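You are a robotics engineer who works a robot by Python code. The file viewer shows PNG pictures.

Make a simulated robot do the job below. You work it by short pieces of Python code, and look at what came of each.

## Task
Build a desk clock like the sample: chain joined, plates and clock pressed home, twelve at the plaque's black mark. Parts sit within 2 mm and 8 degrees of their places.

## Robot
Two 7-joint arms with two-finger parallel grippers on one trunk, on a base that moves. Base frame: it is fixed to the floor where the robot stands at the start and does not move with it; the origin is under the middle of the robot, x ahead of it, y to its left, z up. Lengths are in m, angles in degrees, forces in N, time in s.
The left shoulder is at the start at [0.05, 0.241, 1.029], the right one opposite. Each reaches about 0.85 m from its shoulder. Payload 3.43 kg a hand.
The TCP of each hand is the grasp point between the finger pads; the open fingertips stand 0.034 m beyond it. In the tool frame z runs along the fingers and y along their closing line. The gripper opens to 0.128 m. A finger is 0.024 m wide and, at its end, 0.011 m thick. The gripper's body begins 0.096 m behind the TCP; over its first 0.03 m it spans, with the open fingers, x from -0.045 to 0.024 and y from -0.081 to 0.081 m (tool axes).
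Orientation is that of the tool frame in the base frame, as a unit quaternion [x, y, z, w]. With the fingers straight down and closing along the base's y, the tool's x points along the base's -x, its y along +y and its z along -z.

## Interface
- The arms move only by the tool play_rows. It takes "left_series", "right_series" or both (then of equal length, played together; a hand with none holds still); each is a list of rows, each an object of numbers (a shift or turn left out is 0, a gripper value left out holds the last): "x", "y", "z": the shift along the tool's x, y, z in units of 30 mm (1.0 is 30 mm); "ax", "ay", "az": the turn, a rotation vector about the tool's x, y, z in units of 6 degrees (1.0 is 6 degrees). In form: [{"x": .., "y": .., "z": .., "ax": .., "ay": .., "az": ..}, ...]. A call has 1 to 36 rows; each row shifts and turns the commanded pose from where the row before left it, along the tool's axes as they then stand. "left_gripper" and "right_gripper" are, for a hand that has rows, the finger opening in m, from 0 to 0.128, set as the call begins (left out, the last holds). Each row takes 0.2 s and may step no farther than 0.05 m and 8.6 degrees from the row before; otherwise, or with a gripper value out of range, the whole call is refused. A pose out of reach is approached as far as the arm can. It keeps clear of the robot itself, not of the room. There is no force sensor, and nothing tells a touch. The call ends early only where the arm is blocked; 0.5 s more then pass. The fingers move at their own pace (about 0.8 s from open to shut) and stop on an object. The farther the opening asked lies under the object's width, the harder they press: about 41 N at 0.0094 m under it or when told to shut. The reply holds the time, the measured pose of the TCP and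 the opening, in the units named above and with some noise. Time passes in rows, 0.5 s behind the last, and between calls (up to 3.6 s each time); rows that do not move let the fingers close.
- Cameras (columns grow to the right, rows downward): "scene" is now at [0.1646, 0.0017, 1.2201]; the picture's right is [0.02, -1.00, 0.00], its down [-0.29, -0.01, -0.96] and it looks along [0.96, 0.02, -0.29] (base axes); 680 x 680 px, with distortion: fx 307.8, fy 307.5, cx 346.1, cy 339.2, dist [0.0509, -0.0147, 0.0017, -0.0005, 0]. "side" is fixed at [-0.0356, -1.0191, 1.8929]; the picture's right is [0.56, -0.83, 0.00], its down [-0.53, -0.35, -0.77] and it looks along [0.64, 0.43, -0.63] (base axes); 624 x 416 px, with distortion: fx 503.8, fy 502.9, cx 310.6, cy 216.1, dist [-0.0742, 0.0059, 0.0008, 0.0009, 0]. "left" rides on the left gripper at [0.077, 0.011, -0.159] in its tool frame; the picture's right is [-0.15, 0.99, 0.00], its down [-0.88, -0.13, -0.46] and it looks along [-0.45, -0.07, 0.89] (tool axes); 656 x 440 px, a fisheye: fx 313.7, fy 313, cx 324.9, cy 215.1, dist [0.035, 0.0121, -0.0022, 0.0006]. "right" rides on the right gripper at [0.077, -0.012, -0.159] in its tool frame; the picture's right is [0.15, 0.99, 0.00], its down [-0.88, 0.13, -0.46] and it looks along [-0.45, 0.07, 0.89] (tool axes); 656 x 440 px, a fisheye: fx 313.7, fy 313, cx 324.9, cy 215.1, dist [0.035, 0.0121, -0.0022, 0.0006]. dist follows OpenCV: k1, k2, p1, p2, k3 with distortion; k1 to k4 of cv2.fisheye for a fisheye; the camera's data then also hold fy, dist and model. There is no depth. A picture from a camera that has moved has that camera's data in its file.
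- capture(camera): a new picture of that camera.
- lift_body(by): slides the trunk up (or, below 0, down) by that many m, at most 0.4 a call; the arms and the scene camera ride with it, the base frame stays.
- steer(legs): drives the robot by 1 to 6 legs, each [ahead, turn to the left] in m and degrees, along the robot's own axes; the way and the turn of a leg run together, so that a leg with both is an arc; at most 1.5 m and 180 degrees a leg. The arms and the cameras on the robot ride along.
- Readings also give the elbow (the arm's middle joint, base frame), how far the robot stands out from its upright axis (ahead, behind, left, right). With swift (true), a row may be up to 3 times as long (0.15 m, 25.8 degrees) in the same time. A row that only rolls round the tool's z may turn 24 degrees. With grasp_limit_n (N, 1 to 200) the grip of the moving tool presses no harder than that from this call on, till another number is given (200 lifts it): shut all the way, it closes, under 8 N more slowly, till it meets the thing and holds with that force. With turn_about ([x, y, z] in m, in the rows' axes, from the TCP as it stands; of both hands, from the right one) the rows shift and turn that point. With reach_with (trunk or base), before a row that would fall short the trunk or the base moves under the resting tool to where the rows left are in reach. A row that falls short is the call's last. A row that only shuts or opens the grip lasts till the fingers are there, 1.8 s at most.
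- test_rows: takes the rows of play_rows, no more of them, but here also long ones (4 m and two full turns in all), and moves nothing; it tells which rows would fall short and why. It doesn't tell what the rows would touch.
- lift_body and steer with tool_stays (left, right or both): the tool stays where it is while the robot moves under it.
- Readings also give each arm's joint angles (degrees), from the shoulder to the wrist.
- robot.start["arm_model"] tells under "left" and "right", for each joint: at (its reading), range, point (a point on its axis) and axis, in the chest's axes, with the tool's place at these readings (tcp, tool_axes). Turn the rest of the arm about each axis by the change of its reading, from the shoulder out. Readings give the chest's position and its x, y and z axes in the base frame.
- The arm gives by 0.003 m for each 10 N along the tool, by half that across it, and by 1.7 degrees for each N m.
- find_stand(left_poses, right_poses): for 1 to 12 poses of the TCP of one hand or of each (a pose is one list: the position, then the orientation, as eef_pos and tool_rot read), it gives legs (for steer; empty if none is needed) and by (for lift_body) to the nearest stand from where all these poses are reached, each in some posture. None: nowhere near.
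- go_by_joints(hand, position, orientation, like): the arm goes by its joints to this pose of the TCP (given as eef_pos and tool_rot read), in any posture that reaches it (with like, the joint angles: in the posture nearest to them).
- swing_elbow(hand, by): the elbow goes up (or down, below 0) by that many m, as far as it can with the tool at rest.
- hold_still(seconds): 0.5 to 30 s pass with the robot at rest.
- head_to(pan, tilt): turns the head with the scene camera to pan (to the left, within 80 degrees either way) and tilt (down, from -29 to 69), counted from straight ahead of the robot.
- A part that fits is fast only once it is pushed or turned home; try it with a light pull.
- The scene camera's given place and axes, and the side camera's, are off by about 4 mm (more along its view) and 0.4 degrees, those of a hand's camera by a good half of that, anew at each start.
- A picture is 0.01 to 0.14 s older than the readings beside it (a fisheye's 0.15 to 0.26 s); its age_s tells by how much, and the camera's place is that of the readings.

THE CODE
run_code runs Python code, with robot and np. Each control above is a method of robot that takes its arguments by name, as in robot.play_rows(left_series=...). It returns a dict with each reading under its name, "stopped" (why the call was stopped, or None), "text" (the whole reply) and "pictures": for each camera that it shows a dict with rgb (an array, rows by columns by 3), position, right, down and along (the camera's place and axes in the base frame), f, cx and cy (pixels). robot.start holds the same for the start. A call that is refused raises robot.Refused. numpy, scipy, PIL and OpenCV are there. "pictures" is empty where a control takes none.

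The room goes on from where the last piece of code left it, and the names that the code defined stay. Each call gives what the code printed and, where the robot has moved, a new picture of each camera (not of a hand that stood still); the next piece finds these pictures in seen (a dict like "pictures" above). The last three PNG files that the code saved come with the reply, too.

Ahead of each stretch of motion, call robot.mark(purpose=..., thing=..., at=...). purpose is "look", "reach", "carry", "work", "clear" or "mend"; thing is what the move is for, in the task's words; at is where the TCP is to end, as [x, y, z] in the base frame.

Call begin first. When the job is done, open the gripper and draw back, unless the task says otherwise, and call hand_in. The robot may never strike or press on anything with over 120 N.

Request:
begin()

```text
The code runs in /workdir/runs/start0.
t: 0.0
left_eef_pos: [0.3541, 0.1153, 1.1612]
left_tool_rot: [0.0, 1.0, -0.001, -0.001]
left_grip_width: 0.1281
left_joint angles: [141.9, 24.4, -92.1, 79.6, 136.0, -115.2, 65.2]
left_elbow: [0.2304, 0.3521, 1.257]
right_eef_pos: [0.3509, -0.1269, 1.158]
right_tool_rot: [0.001, 1.0, -0.001, 0.0]
right_grip_width: 0.1281
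right_joint angles: [142.2, 26.5, -92.3, 81.7, -43.8, 115.2, -114.9]
right_elbow: [0.2248, -0.3615, 1.2534]
trunk travel left (down, up): [-0.2, 0.201]
robot x, y, heading: [-0.0004, 0.004, 0.1]
stands out: [0.399, 0.28, 0.414, 0.425]
chest position: [-0.001, -0.0005, 1.028]
chest axes: [[1.0, 0.0, 0.0], [0.0, 1.0, 0.0], [0.0, 0.0, 1.0]]
head pan, tilt: [1.1, 16.7]
at 0 s; pictures: scene, right, left, side
```

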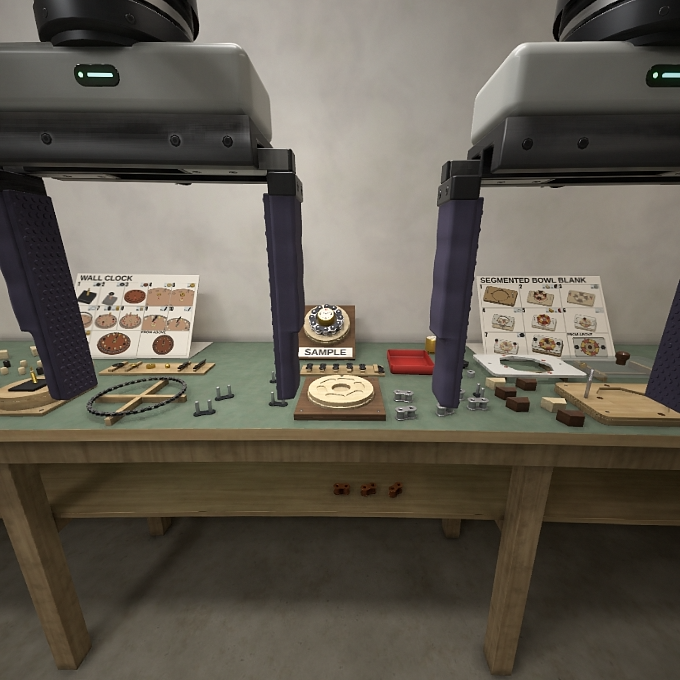

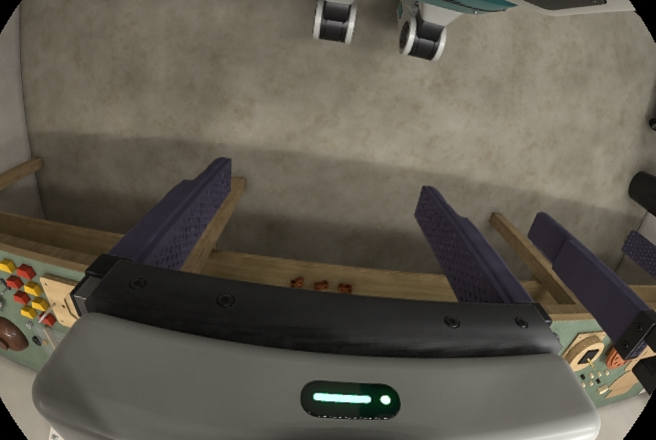

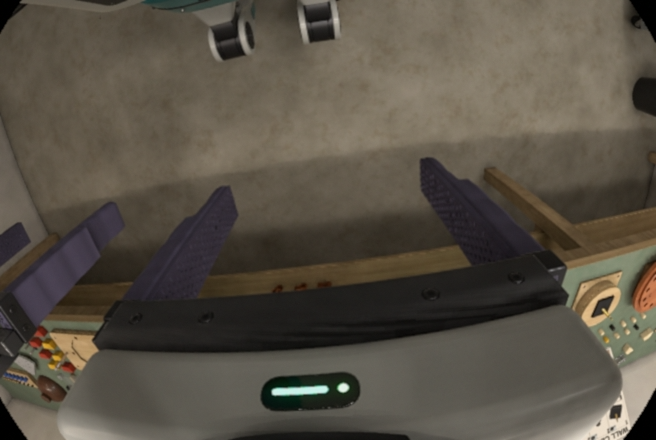

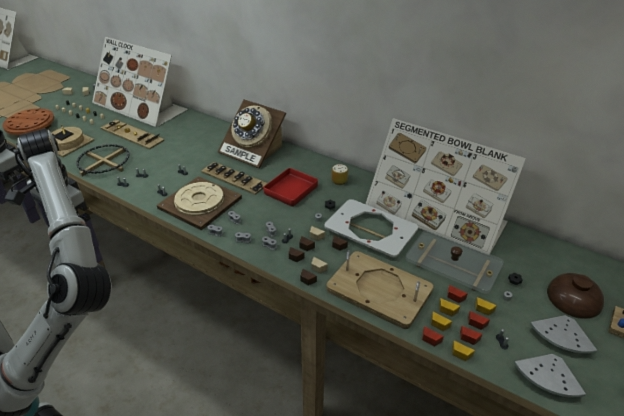

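```python
from PIL import Image
import cv2, json
print(robot.start.keys())
for k,v in robot.start.items():
    if k not in('pictures','text'): print(k, v)
P=robot.start['pictures']
for c in P:
    print(c,{k:v for k,v in P[c].items() if k!='rgb'})
def crop(pic,box,s,name):
    a=pic['rgb'] if isinstance(pic,dict) else pic
    im=Image.fromarray(a).crop(box); im=im.resize((int(im.width*s),int(im.height*s)),Image.LANCZOS); im.save(name)
crop(P['scene'],(180,290,520,440),4,'a.png')
crop(P['side'],(100,80,380,290),5,'b.png')
```

```text
dict_keys(['stopped', 'text', 't', 'left_eef_pos', 'left_tool_rot', 'left_grip_width', 'left_joint angles', 'left_elbow', 'right_eef_pos', 'right_tool_rot', 'right_grip_width', 'right_joint angles', 'right_elbow', 'trunk travel left (down, up)', 'robot x, y, heading', 'stands out', 'chest position', 'chest axes', 'head pan, tilt', 'pictures', 'arm_model'])
stopped None
t 0.0
left_eef_pos [0.3541, 0.1153, 1.1612]
left_tool_rot [0.0, 1.0, -0.001, -0.001]
left_grip_width 0.1281
left_joint angles [141.9, 24.4, -92.1, 79.6, 136.0, -115.2, 65.2]
left_elbow [0.2304, 0.3521, 1.257]
right_eef_pos [0.3509, -0.1269, 1.158]
right_tool_rot [0.001, 1.0, -0.001, 0.0]
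right_grip_width 0.1281
right_joint angles [142.2, 26.5, -92.3, 81.7, -43.8, 115.2, -114.9]
right_elbow [0.2248, -0.3615, 1.2534]
trunk travel left (down, up) [-0.2, 0.201]
robot x, y, heading [-0.0004, 0.004, 0.1]
stands out [0.399, 0.28, 0.414, 0.425]
chest position [-0.001, -0.0005, 1.028]
chest axes [[1.0, 0.0, 0.0], [0.0, 1.0, 0.0], [0.0, 0.0, 1.0]]
head pan, tilt [1.1, 16.7]
arm_model {'left': {'at': [141.86, 24.35, -92.1, 79.58, 136.04, -115.17, 65.21], 'range': [[-66.0, 170.0], [-23.0, 147.0], [-147.0, 147.0], [2.0, 144.0], [-164.0, 164.0], [-115.0, 115.0], [-172.0, 172.0]], 'point': [[0.05, 0.1767, 0.0], [0.05, 0.2411, 0.0], [0.1023, 0.2795, 0.0666], [0.2301, 0.3508, 0.2282], [0.2766, 0.2834, 0.2821], [0.3542, 0.1159, 0.369], [0.3542, 0.1158, 0.314]], 'axis': [[0.0, -1.0, 0.0], [-0.7865, 0.0, 0.6175], [-0.5626, -0.4123, -0.7166], [0.7767, 0.0334, -0.629], [-0.3804, 0.8208, -0.4261], [-0.9076, -0.4199, 0.0014], [0.0009, 0.0014, 1.0]], 'slides': [False, False, False, False, False, False, False], 'tcp': [0.354, 0.1156, 0.133], 'tool_axes': [[-1.0, -0.0006, 0.0009], [-0.0006, 1.0, -0.0014], [-0.0009, -0.0014, -1.0]]}, 'right': {'at': [142.2, 26.55, -92.35, 81.74, -43.84, 115.16, -114.89], 'range': [[-66.0, 170.0], [-23.0, 147.0], [-147.0, 147.0], [2.0, 144.0], [-164.0, 164.0], [-115.0, 115.0], [-172.0, 172.0]], 'point': [[0.05, -0.1768, 0.0], [0.05, -0.2412, 0.0], [0.101, -0.2827, 0.0657], [0.2261, -0.3618, 0.2257], [0.2727, -0.2945, 0.2796], [0.3505, -0.1271, 0.3665], [0.3505, -0.1271, 0.3115]], 'axis': [[0.0, -1.0, 0.0], [0.7902, 0.0, -0.6129], [0.5483, -0.4469, 0.7069], [-0.7783, 0.0366, 0.6268], [0.3816, 0.8204, 0.4259], [-0.9068, 0.4216, 0.0002], [0.0002, 0.0008, -1.0]], 'slides': [False, False, False, False, False, False, False], 'tcp': [0.3506, -0.1269, 0.1305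], 'tool_axes': [[-1.0, 0.0009, -0.0002], [0.0009, 1.0, 0.0008], [0.0002, 0.0008, -1.0]]}}
scene {'position': array([0.1646, 0.0017, 1.2201]), 'right': array([ 0.0185, -0.9998,  0.    ]), 'down': array([-0.2875, -0.0053, -0.9578]), 'along': array([ 0.9576,  0.0177, -0.2875]), 'f': 307.8, 'cx': 346.1, 'cy': 339.2, 'fy': 307.5, 'dist': array([ 0.0509, -0.0147,  0.0017, -0.0005,  0.    ]), 'model': 'radial', 'age_s': 0.023}
right {'position': array([ 0.2731, -0.1387,  1.3189]), 'right': array([-1.452e-01,  9.894e-01,  5.000e-04]), 'down': array([0.8808, 0.129 , 0.4556]), 'along': array([ 0.4506,  0.0665, -0.8902]), 'f': 313.7, 'cx': 324.9, 'cy': 215.1, 'fy': 313.0, 'dist': array([ 0.035 ,  0.0121, -0.0022,  0.0006]), 'model': 'fisheye', 'age_s': 0.235}
left {'position': array([0.2759, 0.1275, 1.3217]), 'right': array([ 0.1467,  0.9892, -0.0024]), 'down': array([ 0.8805, -0.1294,  0.4559]), 'along': array([ 0.4507, -0.069 , -0.89  ]), 'f': 313.7, 'cx': 324.9, 'cy': 215.1, 'fy': 313.0, 'dist': array([ 0.035 ,  0.0121, -0.0022,  0.0006]), 'model': 'fisheye', 'age_s': 0.24}
side {'position': array([-0.0356, -1.0191,  1.8929]), 'right': array([ 0.5577, -0.8301,  0.    ]), 'down': array([-0.5262, -0.3535, -0.7734]), 'along': array([ 0.642 ,  0.4313, -0.6339]), 'f': 503.8, 'cx': 310.6, 'cy': 216.1, 'fy': 502.9, 'dist': array([-0.0742,  0.0059,  0.0008,  0.0009,  0.    ]), 'model': 'radial', 'age_s': 0.075}
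at 0 s; pictures: a.png, b.png
```

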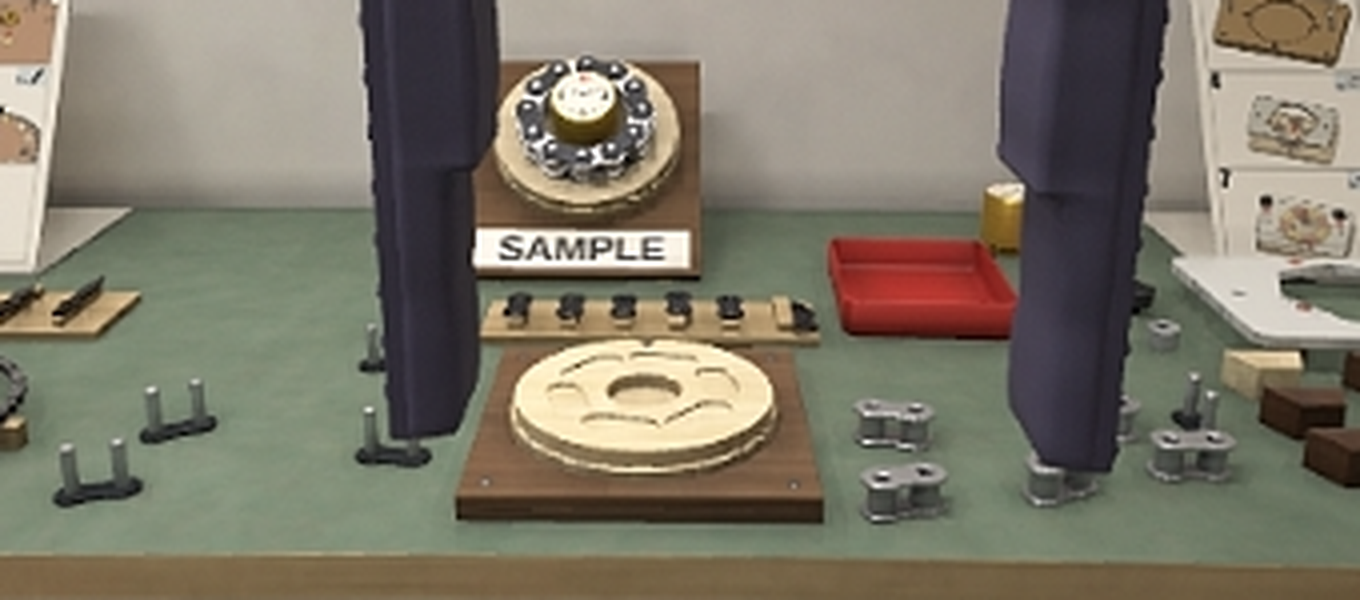

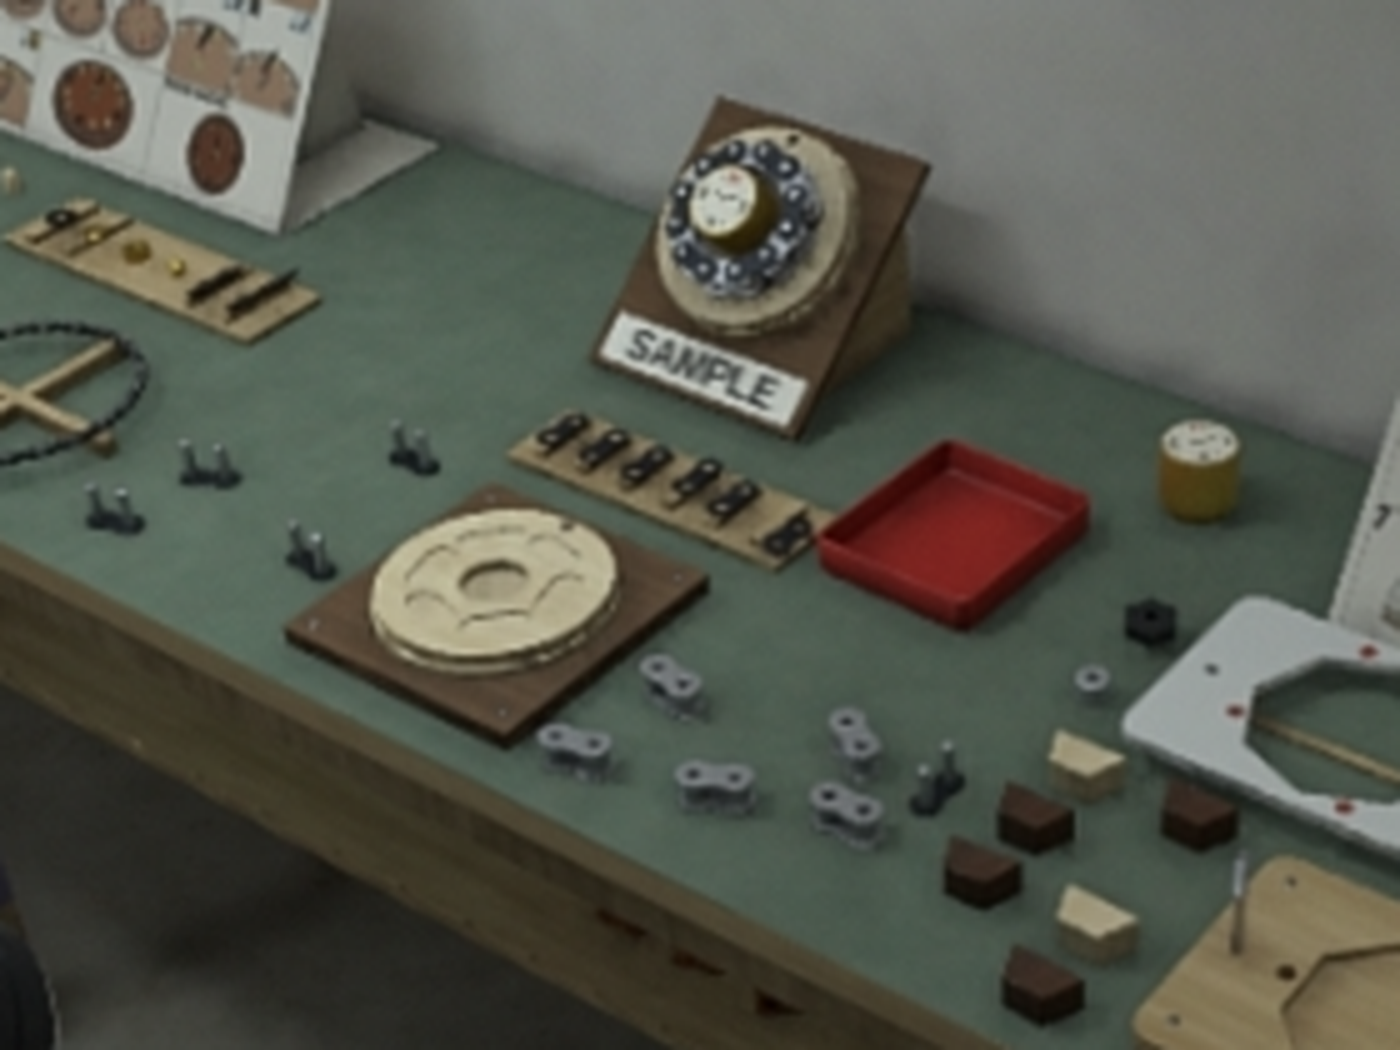

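```python
from scipy.spatial.transform import Rotation as Rot
from scipy.optimize import least_squares
np.set_printoptions(precision=4,suppress=True,linewidth=150)
def Kof(p): return np.array([[p['f'],0,p['cx']],[0,p.get('fy',p['f']),p['cy']],[0,0,1.]])
def Rof(p):
    R=np.array([p['right'],p['down'],p['along']],float).T
    u,s,vt=np.linalg.svd(R); return u@vt
def ray(p,uv):
    uv=np.array(uv,float).reshape(-1,1,2)
    if p['model']=='fisheye': n=cv2.fisheye.undistortPoints(uv,Kof(p),np.array(p['dist'],float))
    else: n=cv2.undistortPointsIter(uv,Kof(p),np.array(p['dist'],float),None,None,(cv2.TERM_CRITERIA_COUNT|cv2.TERM_CRITERIA_EPS,50,1e-9))
    n=n.reshape(-1,2); d=np.c_[n,np.ones(len(n))]@Rof(p).T
    d/=np.linalg.norm(d,axis=1)[:,None]
    return d if len(d)>1 else d[0]
def proj(p,X):
    X=np.array(X,float); one=X.ndim==1; X=X.reshape(-1,3)
    c=(X-p['position'])@Rof(p)
    D=np.array(p['dist'],float)
    if p['model']=='fisheye':
        r=np.hypot(c[:,0],c[:,1]); th=np.arctan2(r,c[:,2]); td=th*(1+D[0]*th**2+D[1]*th**4+D[2]*th**6+D[3]*th**8)
        xy=c[:,:2]*(td/np.maximum(r,1e-12))[:,None]
    else:
        x=c[:,0]/c[:,2]; y=c[:,1]/c[:,2]; r2=x*x+y*y; k=1+D[0]*r2+D[1]*r2**2+D[4]*r2**3
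        xy=np.c_[x*k+2*D[2]*x*y+D[3]*(r2+2*x*x), y*k+D[2]*(r2+2*y*y)+2*D[3]*x*y]
    uv=xy*[p['f'],p.get('fy',p['f'])]+[p['cx'],p['cy']]
    return uv[0] if one else uv
def onz(p,uv,z):
    d=ray(p,uv); o=np.array(p['position'])
    if d.ndim==1: return o+d*(z-o[2])/d[2]
    return o+d*((z-o[2])/d[:,2])[:,None]
def tri(*obs):
    A=np.zeros((3,3));b=np.zeros(3)
    for p,uv in obs:
        d=ray(p,uv);M=np.eye(3)-np.outer(d,d);A+=M;b+=M@p['position']
    X=np.linalg.solve(A,b)
    return X,[np.round(proj(p,X)-uv,2) for p,uv in obs]
S0=P['scene'];D0=P['side']
a=lambda x,y:(180+x/4-0.5+0.125,290+y/4-0.5+0.125)
b=lambda x,y:(100+x/5-0.5+.1,80+y/5-0.5+.1)
pts={'board FL top':((457,497),(286,630)),'board FR top':((823,500),(506,730)),'board BR':((793,352),(708,577)),'plaque ctr':((644,387),(492,577)),'mark':((648,342),(567,526)),
'inner1':((893,408),(670,675)),'inner2':((903,475),(574,741)),'inner5':((1192,438),(846,803)),'pinA':((98,493),(115,520)),'pinB':((178,430),(210,477)),'tray FL':((845,300),(820,540)),'sample clock':((585,95),(722,200))}
for k,(u,v) in pts.items(): print(k,tri((S0,a(*u)),(D0,b(*v))))
```

```text
board FL top (array([0.7589, 0.1263, 0.8728]), [array([-0.18, -0.39]), array([0.05, 0.27])])
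board FR top (array([ 0.7615, -0.0708,  0.8742]), [array([-0.71, -1.58]), array([0.06, 1.15])])
board BR (array([ 0.9573, -0.071 ,  0.8731]), [array([-0.38, -0.76]), array([0.11, 0.68])])
plaque ctr (array([0.8576, 0.0291, 0.8932]), [array([-0.48, -0.97]), array([0.15, 0.78])])
mark (array([0.9303, 0.029 , 0.8915]), [array([-0.42, -0.81]), array([0.16, 0.7 ])])
inner1 (array([ 0.8571, -0.1241,  0.8803]), [array([-0.35, -0.71]), array([0.06, 0.59])])
inner2 (array([ 0.7748, -0.1167,  0.8803]), [array([-0.32, -0.67]), array([0.02, 0.5 ])])
inner5 (array([ 0.8233, -0.2913,  0.8803]), [array([-0.37, -0.67]), array([0.  , 0.55])])
pinA (array([0.7862, 0.3352, 0.8608]), [array([-0.66, -1.11]), array([0.29, 0.78])])
pinB (array([0.8613, 0.3204, 0.8606]), [array([-0.51, -0.85]), array([0.24, 0.65])])
tray FL (array([ 1.0233, -0.1154,  0.8844]), [array([-0.06, -0.11]), array([0.02, 0.1 ])])
sample clock (array([1.1834, 0.0902, 1.0074]), [array([-0.44, -0.72]), array([0.3 , 0.73])])
at 0 s; pictures: none, as the robot has not moved
```

```python
def cap(cam,n=1):
    acc=None;ps=[]
    for i in range(n):
        p=robot.capture(camera=cam)['pictures'][cam]; ps.append(p)
    q=dict(ps[-1]); q['f32']=np.mean([p['rgb'].astype(np.float32) for p in ps],0); q['rgb']=np.clip(q['f32']+.5,0,255).astype(np.uint8)
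    for k in('position','right','down','along'): q[k]=np.mean([p[k] for p in ps],0)
    return q
r=robot.capture(camera='side'); print(r['text'], r.keys())
D1=cap('side',5); S1=cap('scene',5)
crop(D1,(300,150,624,416),4.5,'a.png')
crop(S1,(290,295,400,425),10,'b.png')
crop(D1,(0,30,220,220),6,'c.png')
```

```text
taken dict_keys(['stopped', 'text', 'taken', 'pictures'])
at 0 s; pictures: a.png, b.png, c.png
```

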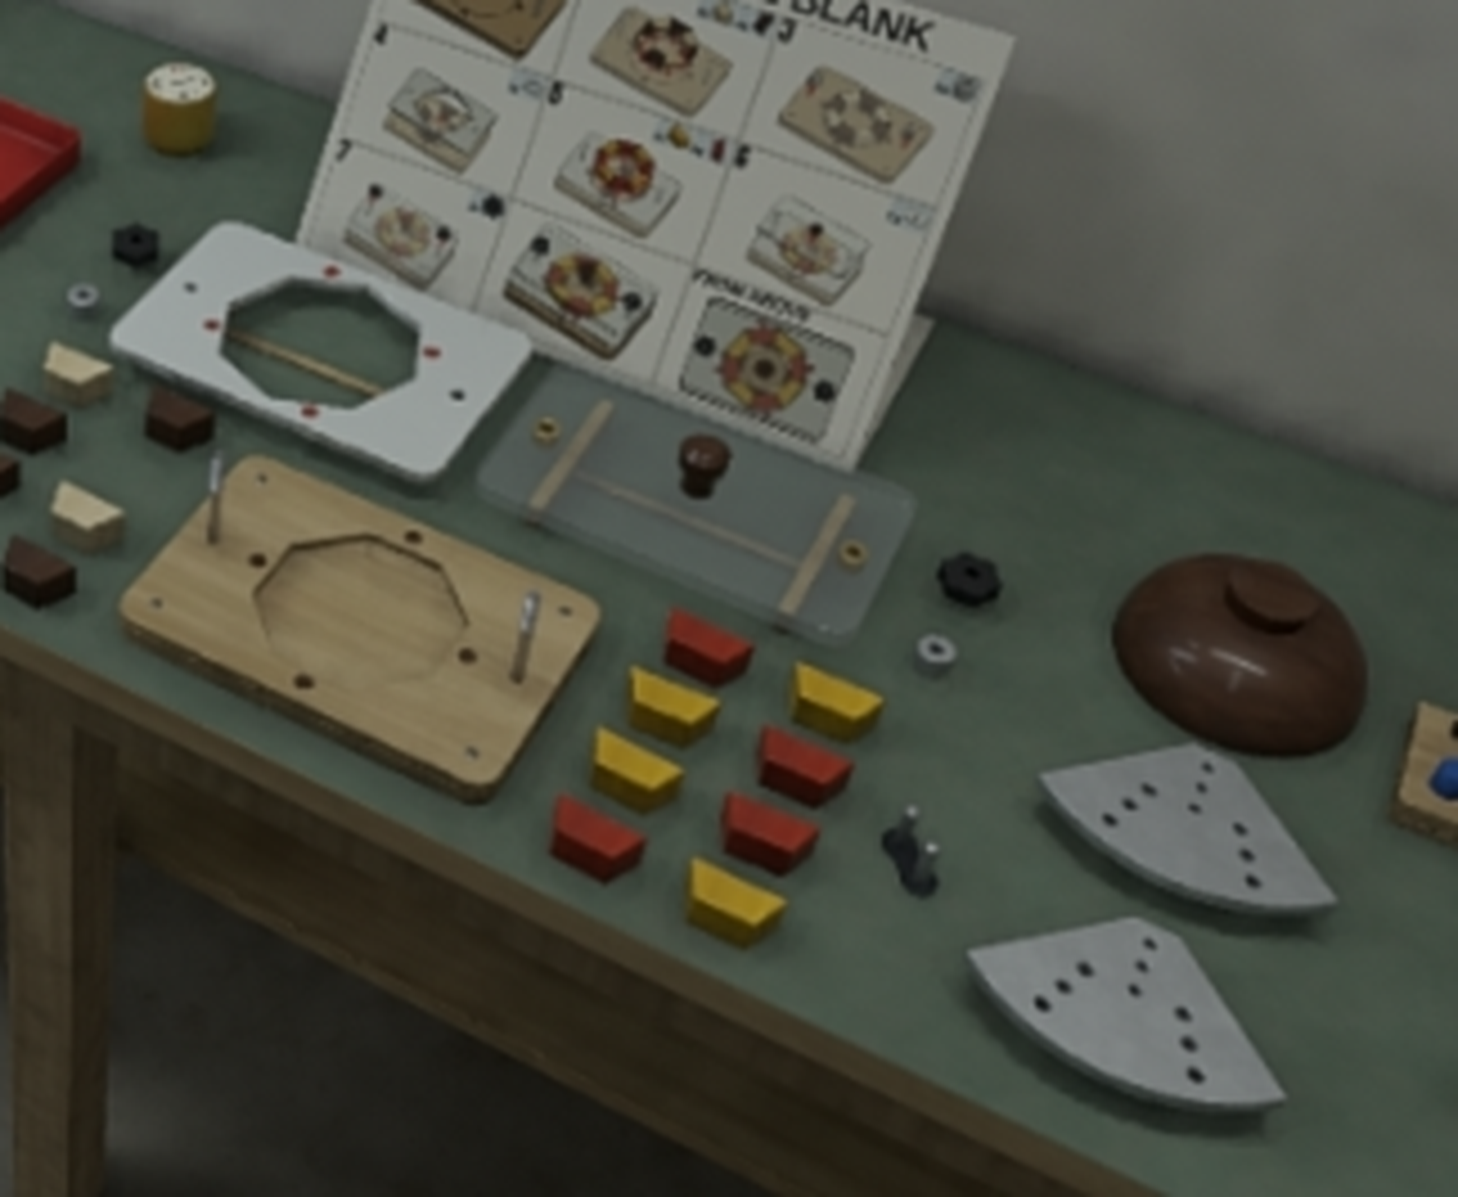

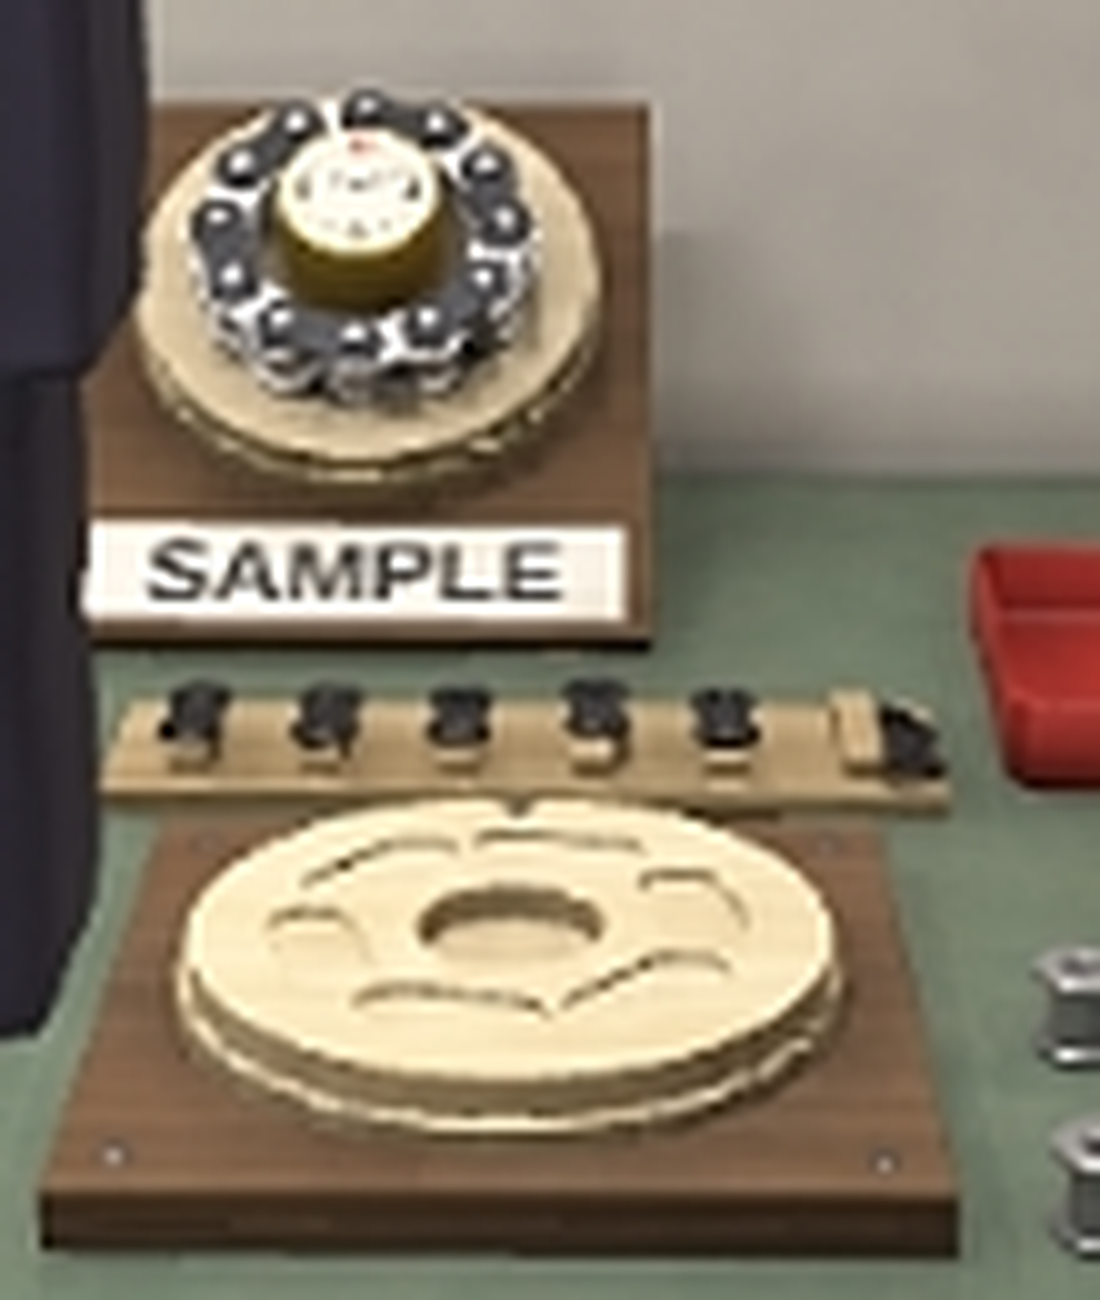

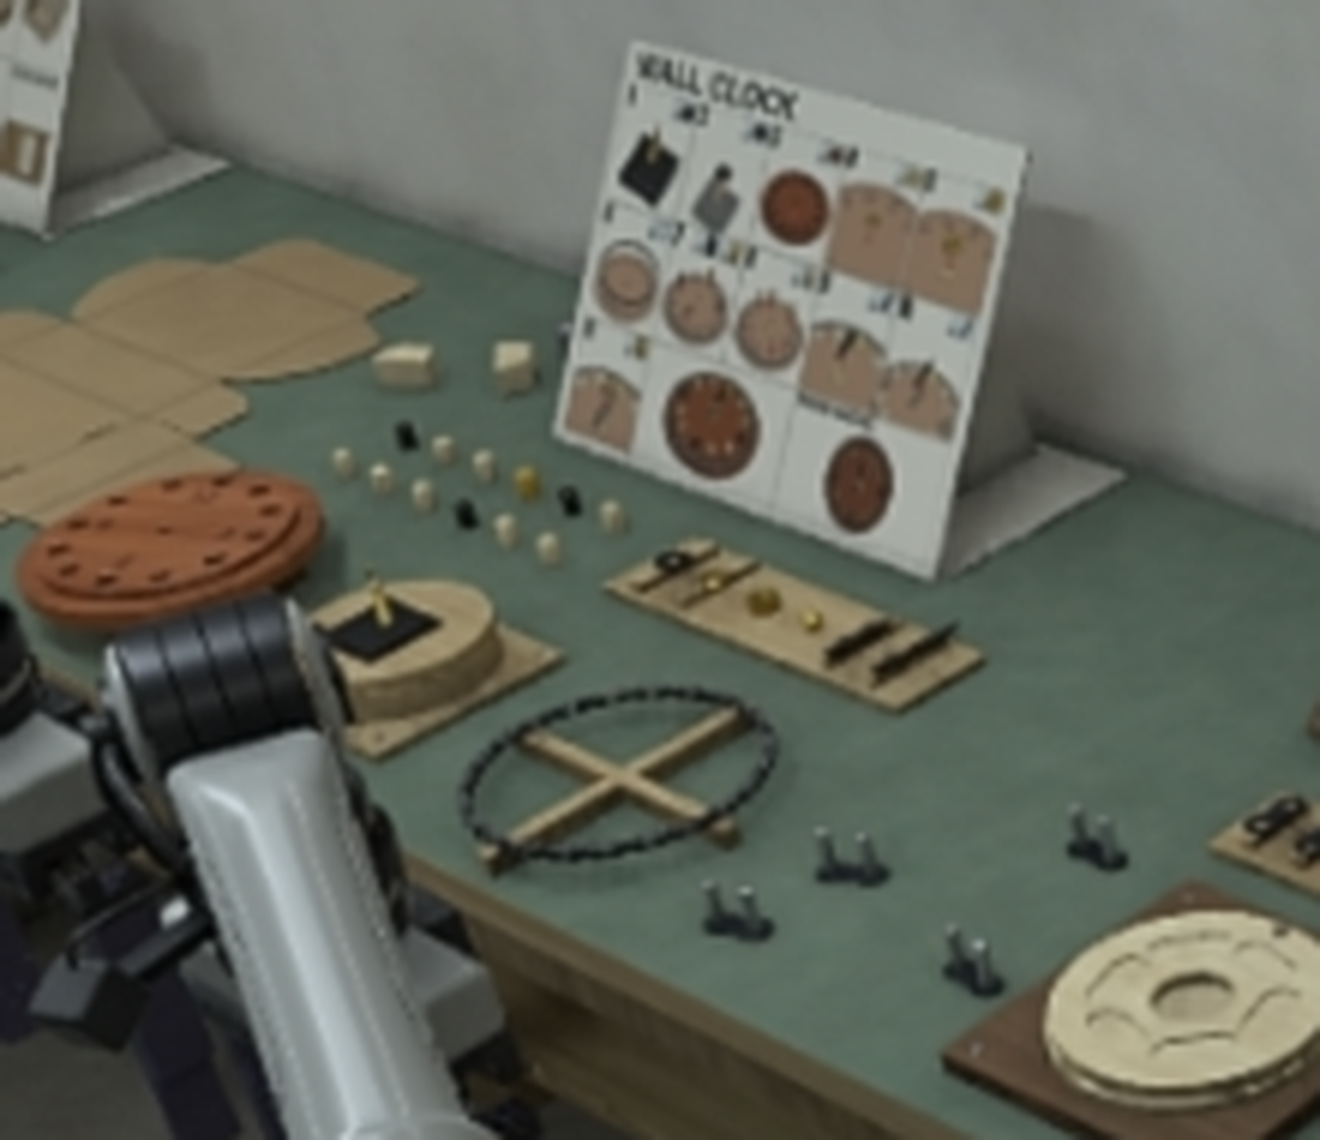

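```python
crop(S1,(0,320,110,420),10,'a.png')
crop(D1,(70,65,120,110),20,'b.png')
crop(S1,(380,320,520,430),9,'c.png')
zt=0.859
for k,uv,z in [('hidden',(94,86),0.87),('farpin',(300+910/4.5,150+860/4.5),0.861),('clock top',b(1201,440),0.91),('clock base',b(1200,500),0.859),('pinC',b(415,460),.861),('pinD',b(312,563),.861),('pinE',b(938,790),.861),('plate6',b(785,535),.87),('plate1',b(563,432),.875),('card L',(93,103),.859),('card R',(156,126),.859),('blk',(86,91),.87),('blk',(67,91),.87)]:
    X=onz(D1,uv,z); print(k,X,proj(S1,X))
```

```text
hidden [1.2413 1.0985 0.87  ] [ 48.2015 345.1724]
farpin [ 0.8664 -0.9917  0.861 ] [772.2865 402.5879]
clock top [ 1.2389 -0.2857  0.91  ] [431.3585 336.3857]
clock base [ 1.2392 -0.2869  0.859 ] [430.5602 349.7698]
pinC [0.9621 0.2137 0.861 ] [276.0826 379.5032]
pinD [0.8314 0.1825 0.861 ] [276.1304 402.03  ]
pinE [ 0.8827 -0.3155  0.861 ] [476.9063 394.3593]
plate6 [ 1.03   -0.0784  0.87  ] [378.0064 368.061 ]
plate1 [1.0349 0.1323 0.875 ] [308.3417 365.4521]
card L [1.1356 0.97   0.859 ] [ 58.4702 358.2394]
card R [1.1459 0.5571 0.859 ] [187.0568 357.3202]
blk [1.185  1.0851 0.87  ] [ 36.5612 350.2136]
blk [1.1354 1.1663 0.87  ] [ -3.6532 355.0753]
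at 0 s; pictures: a.png, b.png, c.png
```

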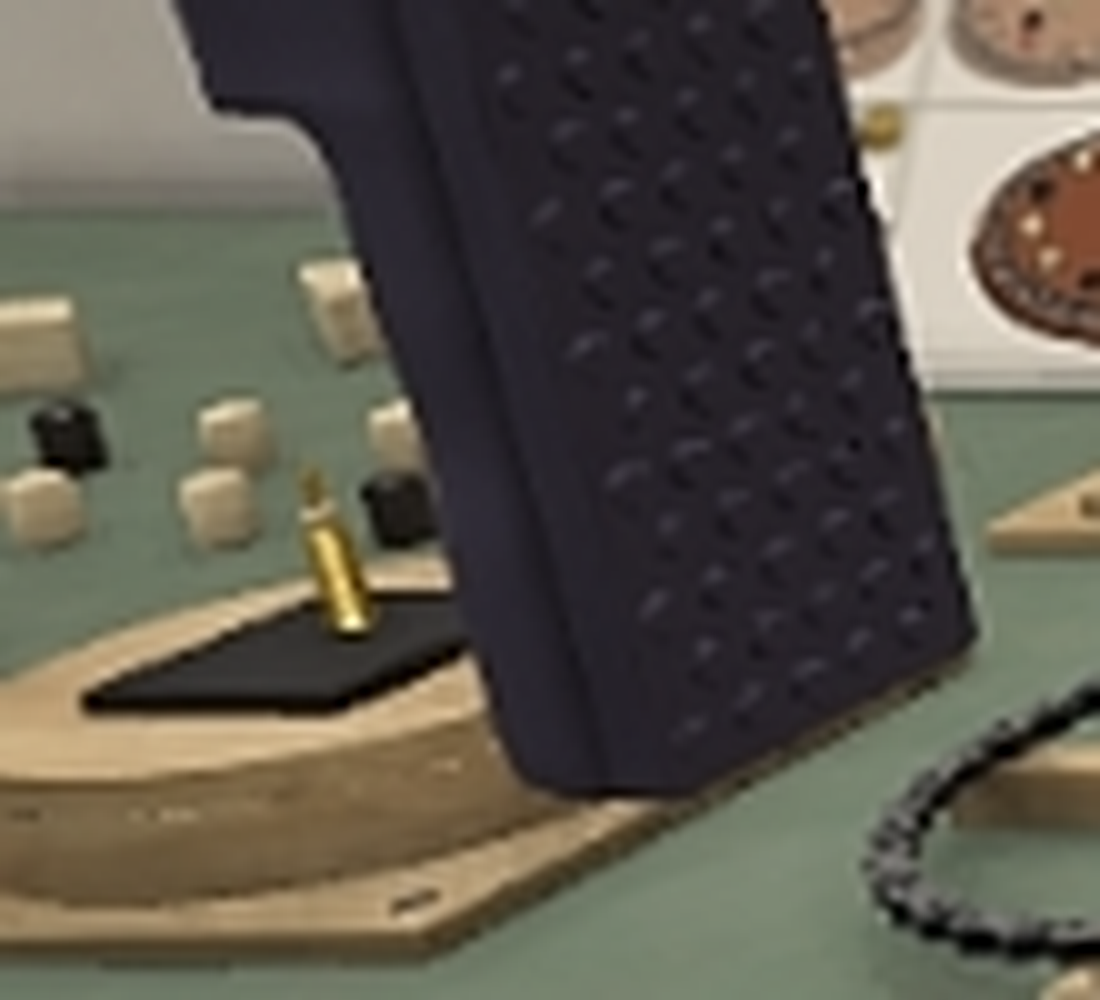

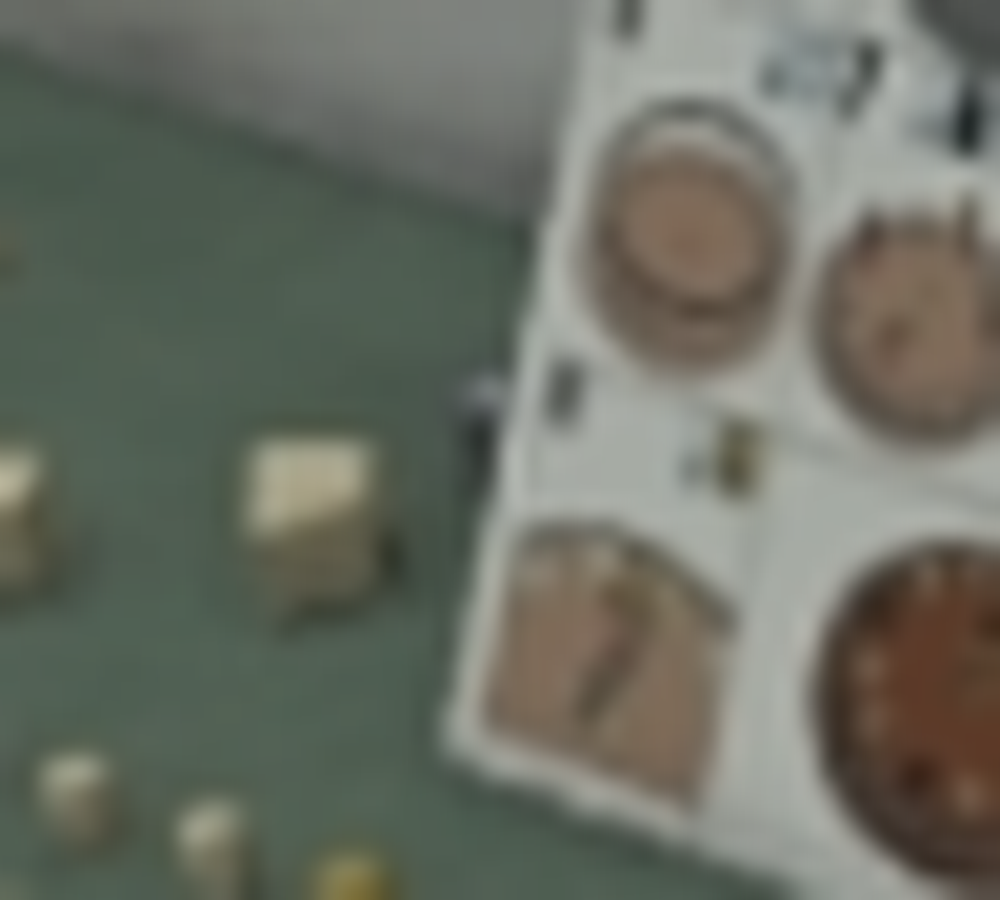

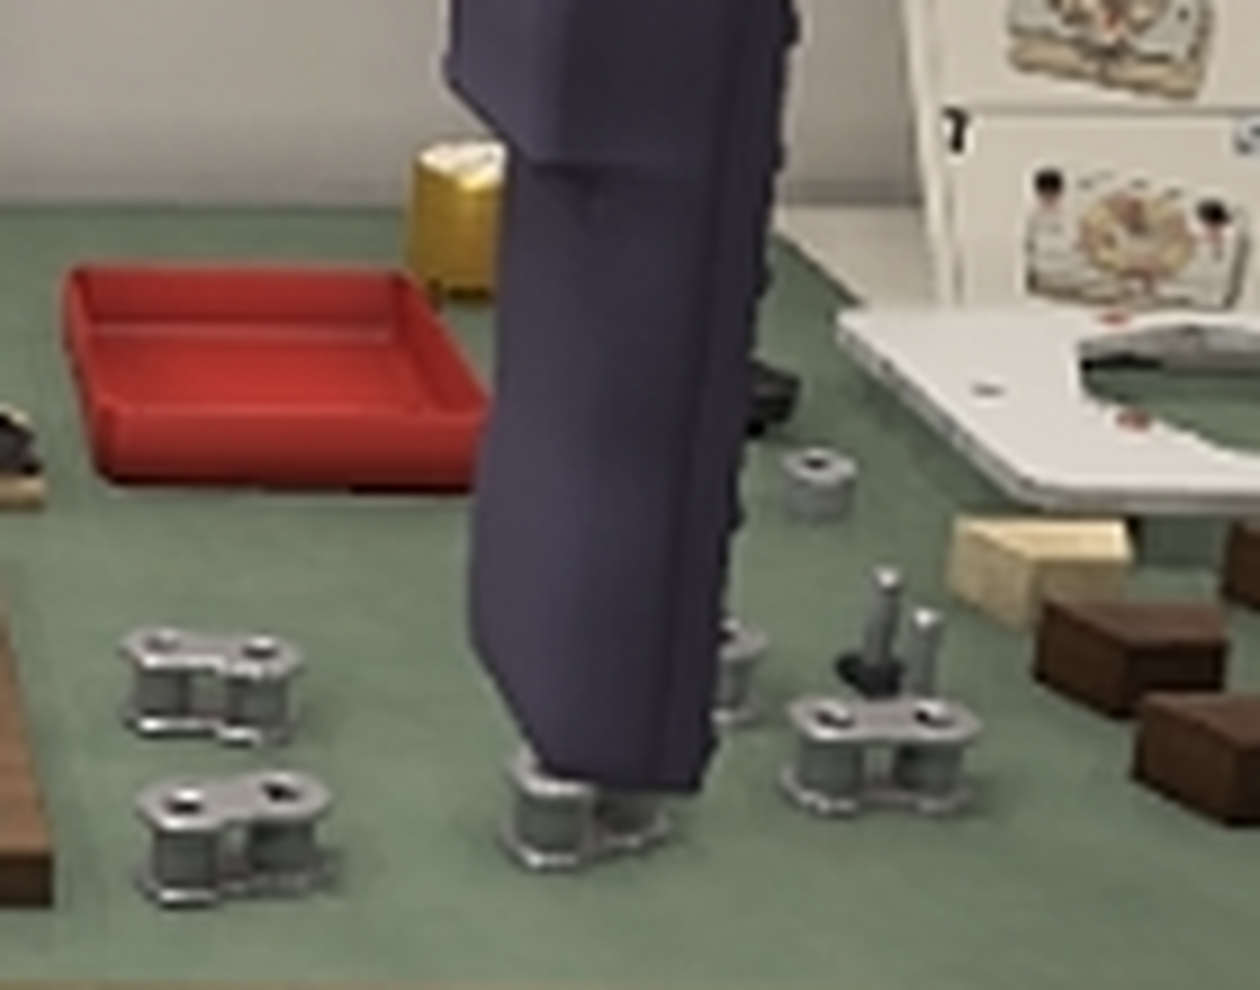

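```python
L0=P['left'];R0=P['right']
print('wheelL',tri((L0,(318,25)),(R0,(424,42))))
print('wheelR',tri((L0,(232,42)),(R0,(335,25))))
for uv in [(318,42),(232,58)]: print(onz(L0,uv,0.04))
for k,uv in [('legL',(68,668)),('legL',(92,640)),('legR',(487,672)),('legR',(513,680)),('backL',(160,534)),('backR',(452,538))]: print(k,onz(S1,uv,0))
for uv in [(0,430),(340,430),(679,437)]: print('edge',onz(S1,uv,zt))
for uv in [(250,342),(450,343)]: print('back',onz(S1,uv,zt))
print('rusty',tri((S1,(341,488)),(L0,(325,287))), tri((S1,(341,488)),(D1,(100+620/5,80+920/5))))
crop(L0,(100,0,400,100),4,'a.png');crop(R0,(250,0,656,100),3.5,'b.png');crop(D1,(0,200,200,416),5,'c.png')
down=lambda yaw:(Rot.from_euler('z',yaw,degrees=True)*Rot.from_quat([0,1,0,0]))
for nm,kw in [('farpin R',dict(right_poses=[[0.866,-0.99,0.92]+list(down(0).as_quat())])),('hidden L',dict(left_poses=[[1.24,1.1,0.91]+list(down(0).as_quat())])),('clock R',dict(right_poses=[[1.24,-0.286,0.91]+list(down(0).as_quat())]))]:
    try: print(nm,robot.find_stand(**kw))
    except Exception as e: print(nm,e)
```

```text
wheelL (array([0.1563, 0.1236, 0.4136]), [array([-0.19, -1.09]), array([-0.23,  1.05])])
wheelR (array([ 0.1539, -0.1276,  0.3849]), [array([-0.16, -0.68]), array([-0.11,  0.71])])
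[0.1783 0.112  0.04  ]
[ 0.1756 -0.2341  0.04  ]
legL [0.7925 0.8461 0.    ]
legL [0.8628 0.8292 0.    ]
legR [ 0.8023 -0.4056 -0.    ]
legR [ 0.7866 -0.474   0.    ]
backL [1.2397 0.8389 0.    ]
backR [ 1.2357 -0.4388  0.    ]
edge [0.7202 0.7111 0.859 ]
edge [0.7188 0.0244 0.859 ]
edge [ 0.7196 -0.6377  0.859 ]
back [1.3225 0.402  0.859 ]
back [ 1.3239 -0.3824  0.859 ]
rusty (array([0.9537, 0.0284, 0.5075]), [array([ 1.13, -1.14]), array([ 0.91, -1.03])]) (array([0.9268, 0.0299, 0.5236]), [array([0.36, 1.17]), array([ 0.06, -0.85])])
farpin R {'stopped': None, 'text': 'legs: [[0.0, -45.0], [0.6364, 0.0], [0.0, 45.0]]\nby: 0.0', 'legs': [[0.0, -45.0], [0.6364, 0.0], [0.0, 45.0]], 'by': 0.0, 'pictures': {}}
hidden L {'stopped': None, 'text': 'legs: [[0.0, 63.4], [1.1739, 0.0], [0.0, -123.4]]\nby: 0.0', 'legs': [[0.0, 63.4], [1.1739, 0.0], [0.0, -123.4]], 'by': 0.0, 'pictures': {}}
clock R {'stopped': None, 'text': 'legs: [[0.0, -23.2], [0.5712, 0.0], [0.0, 83.2]]\nby: 0.0', 'legs': [[0.0, -23.2], [0.5712, 0.0], [0.0, 83.2]], 'by': 0.0, 'pictures': {}}
at 0 s; pictures: scene, side, a.png, b.png, c.png
```

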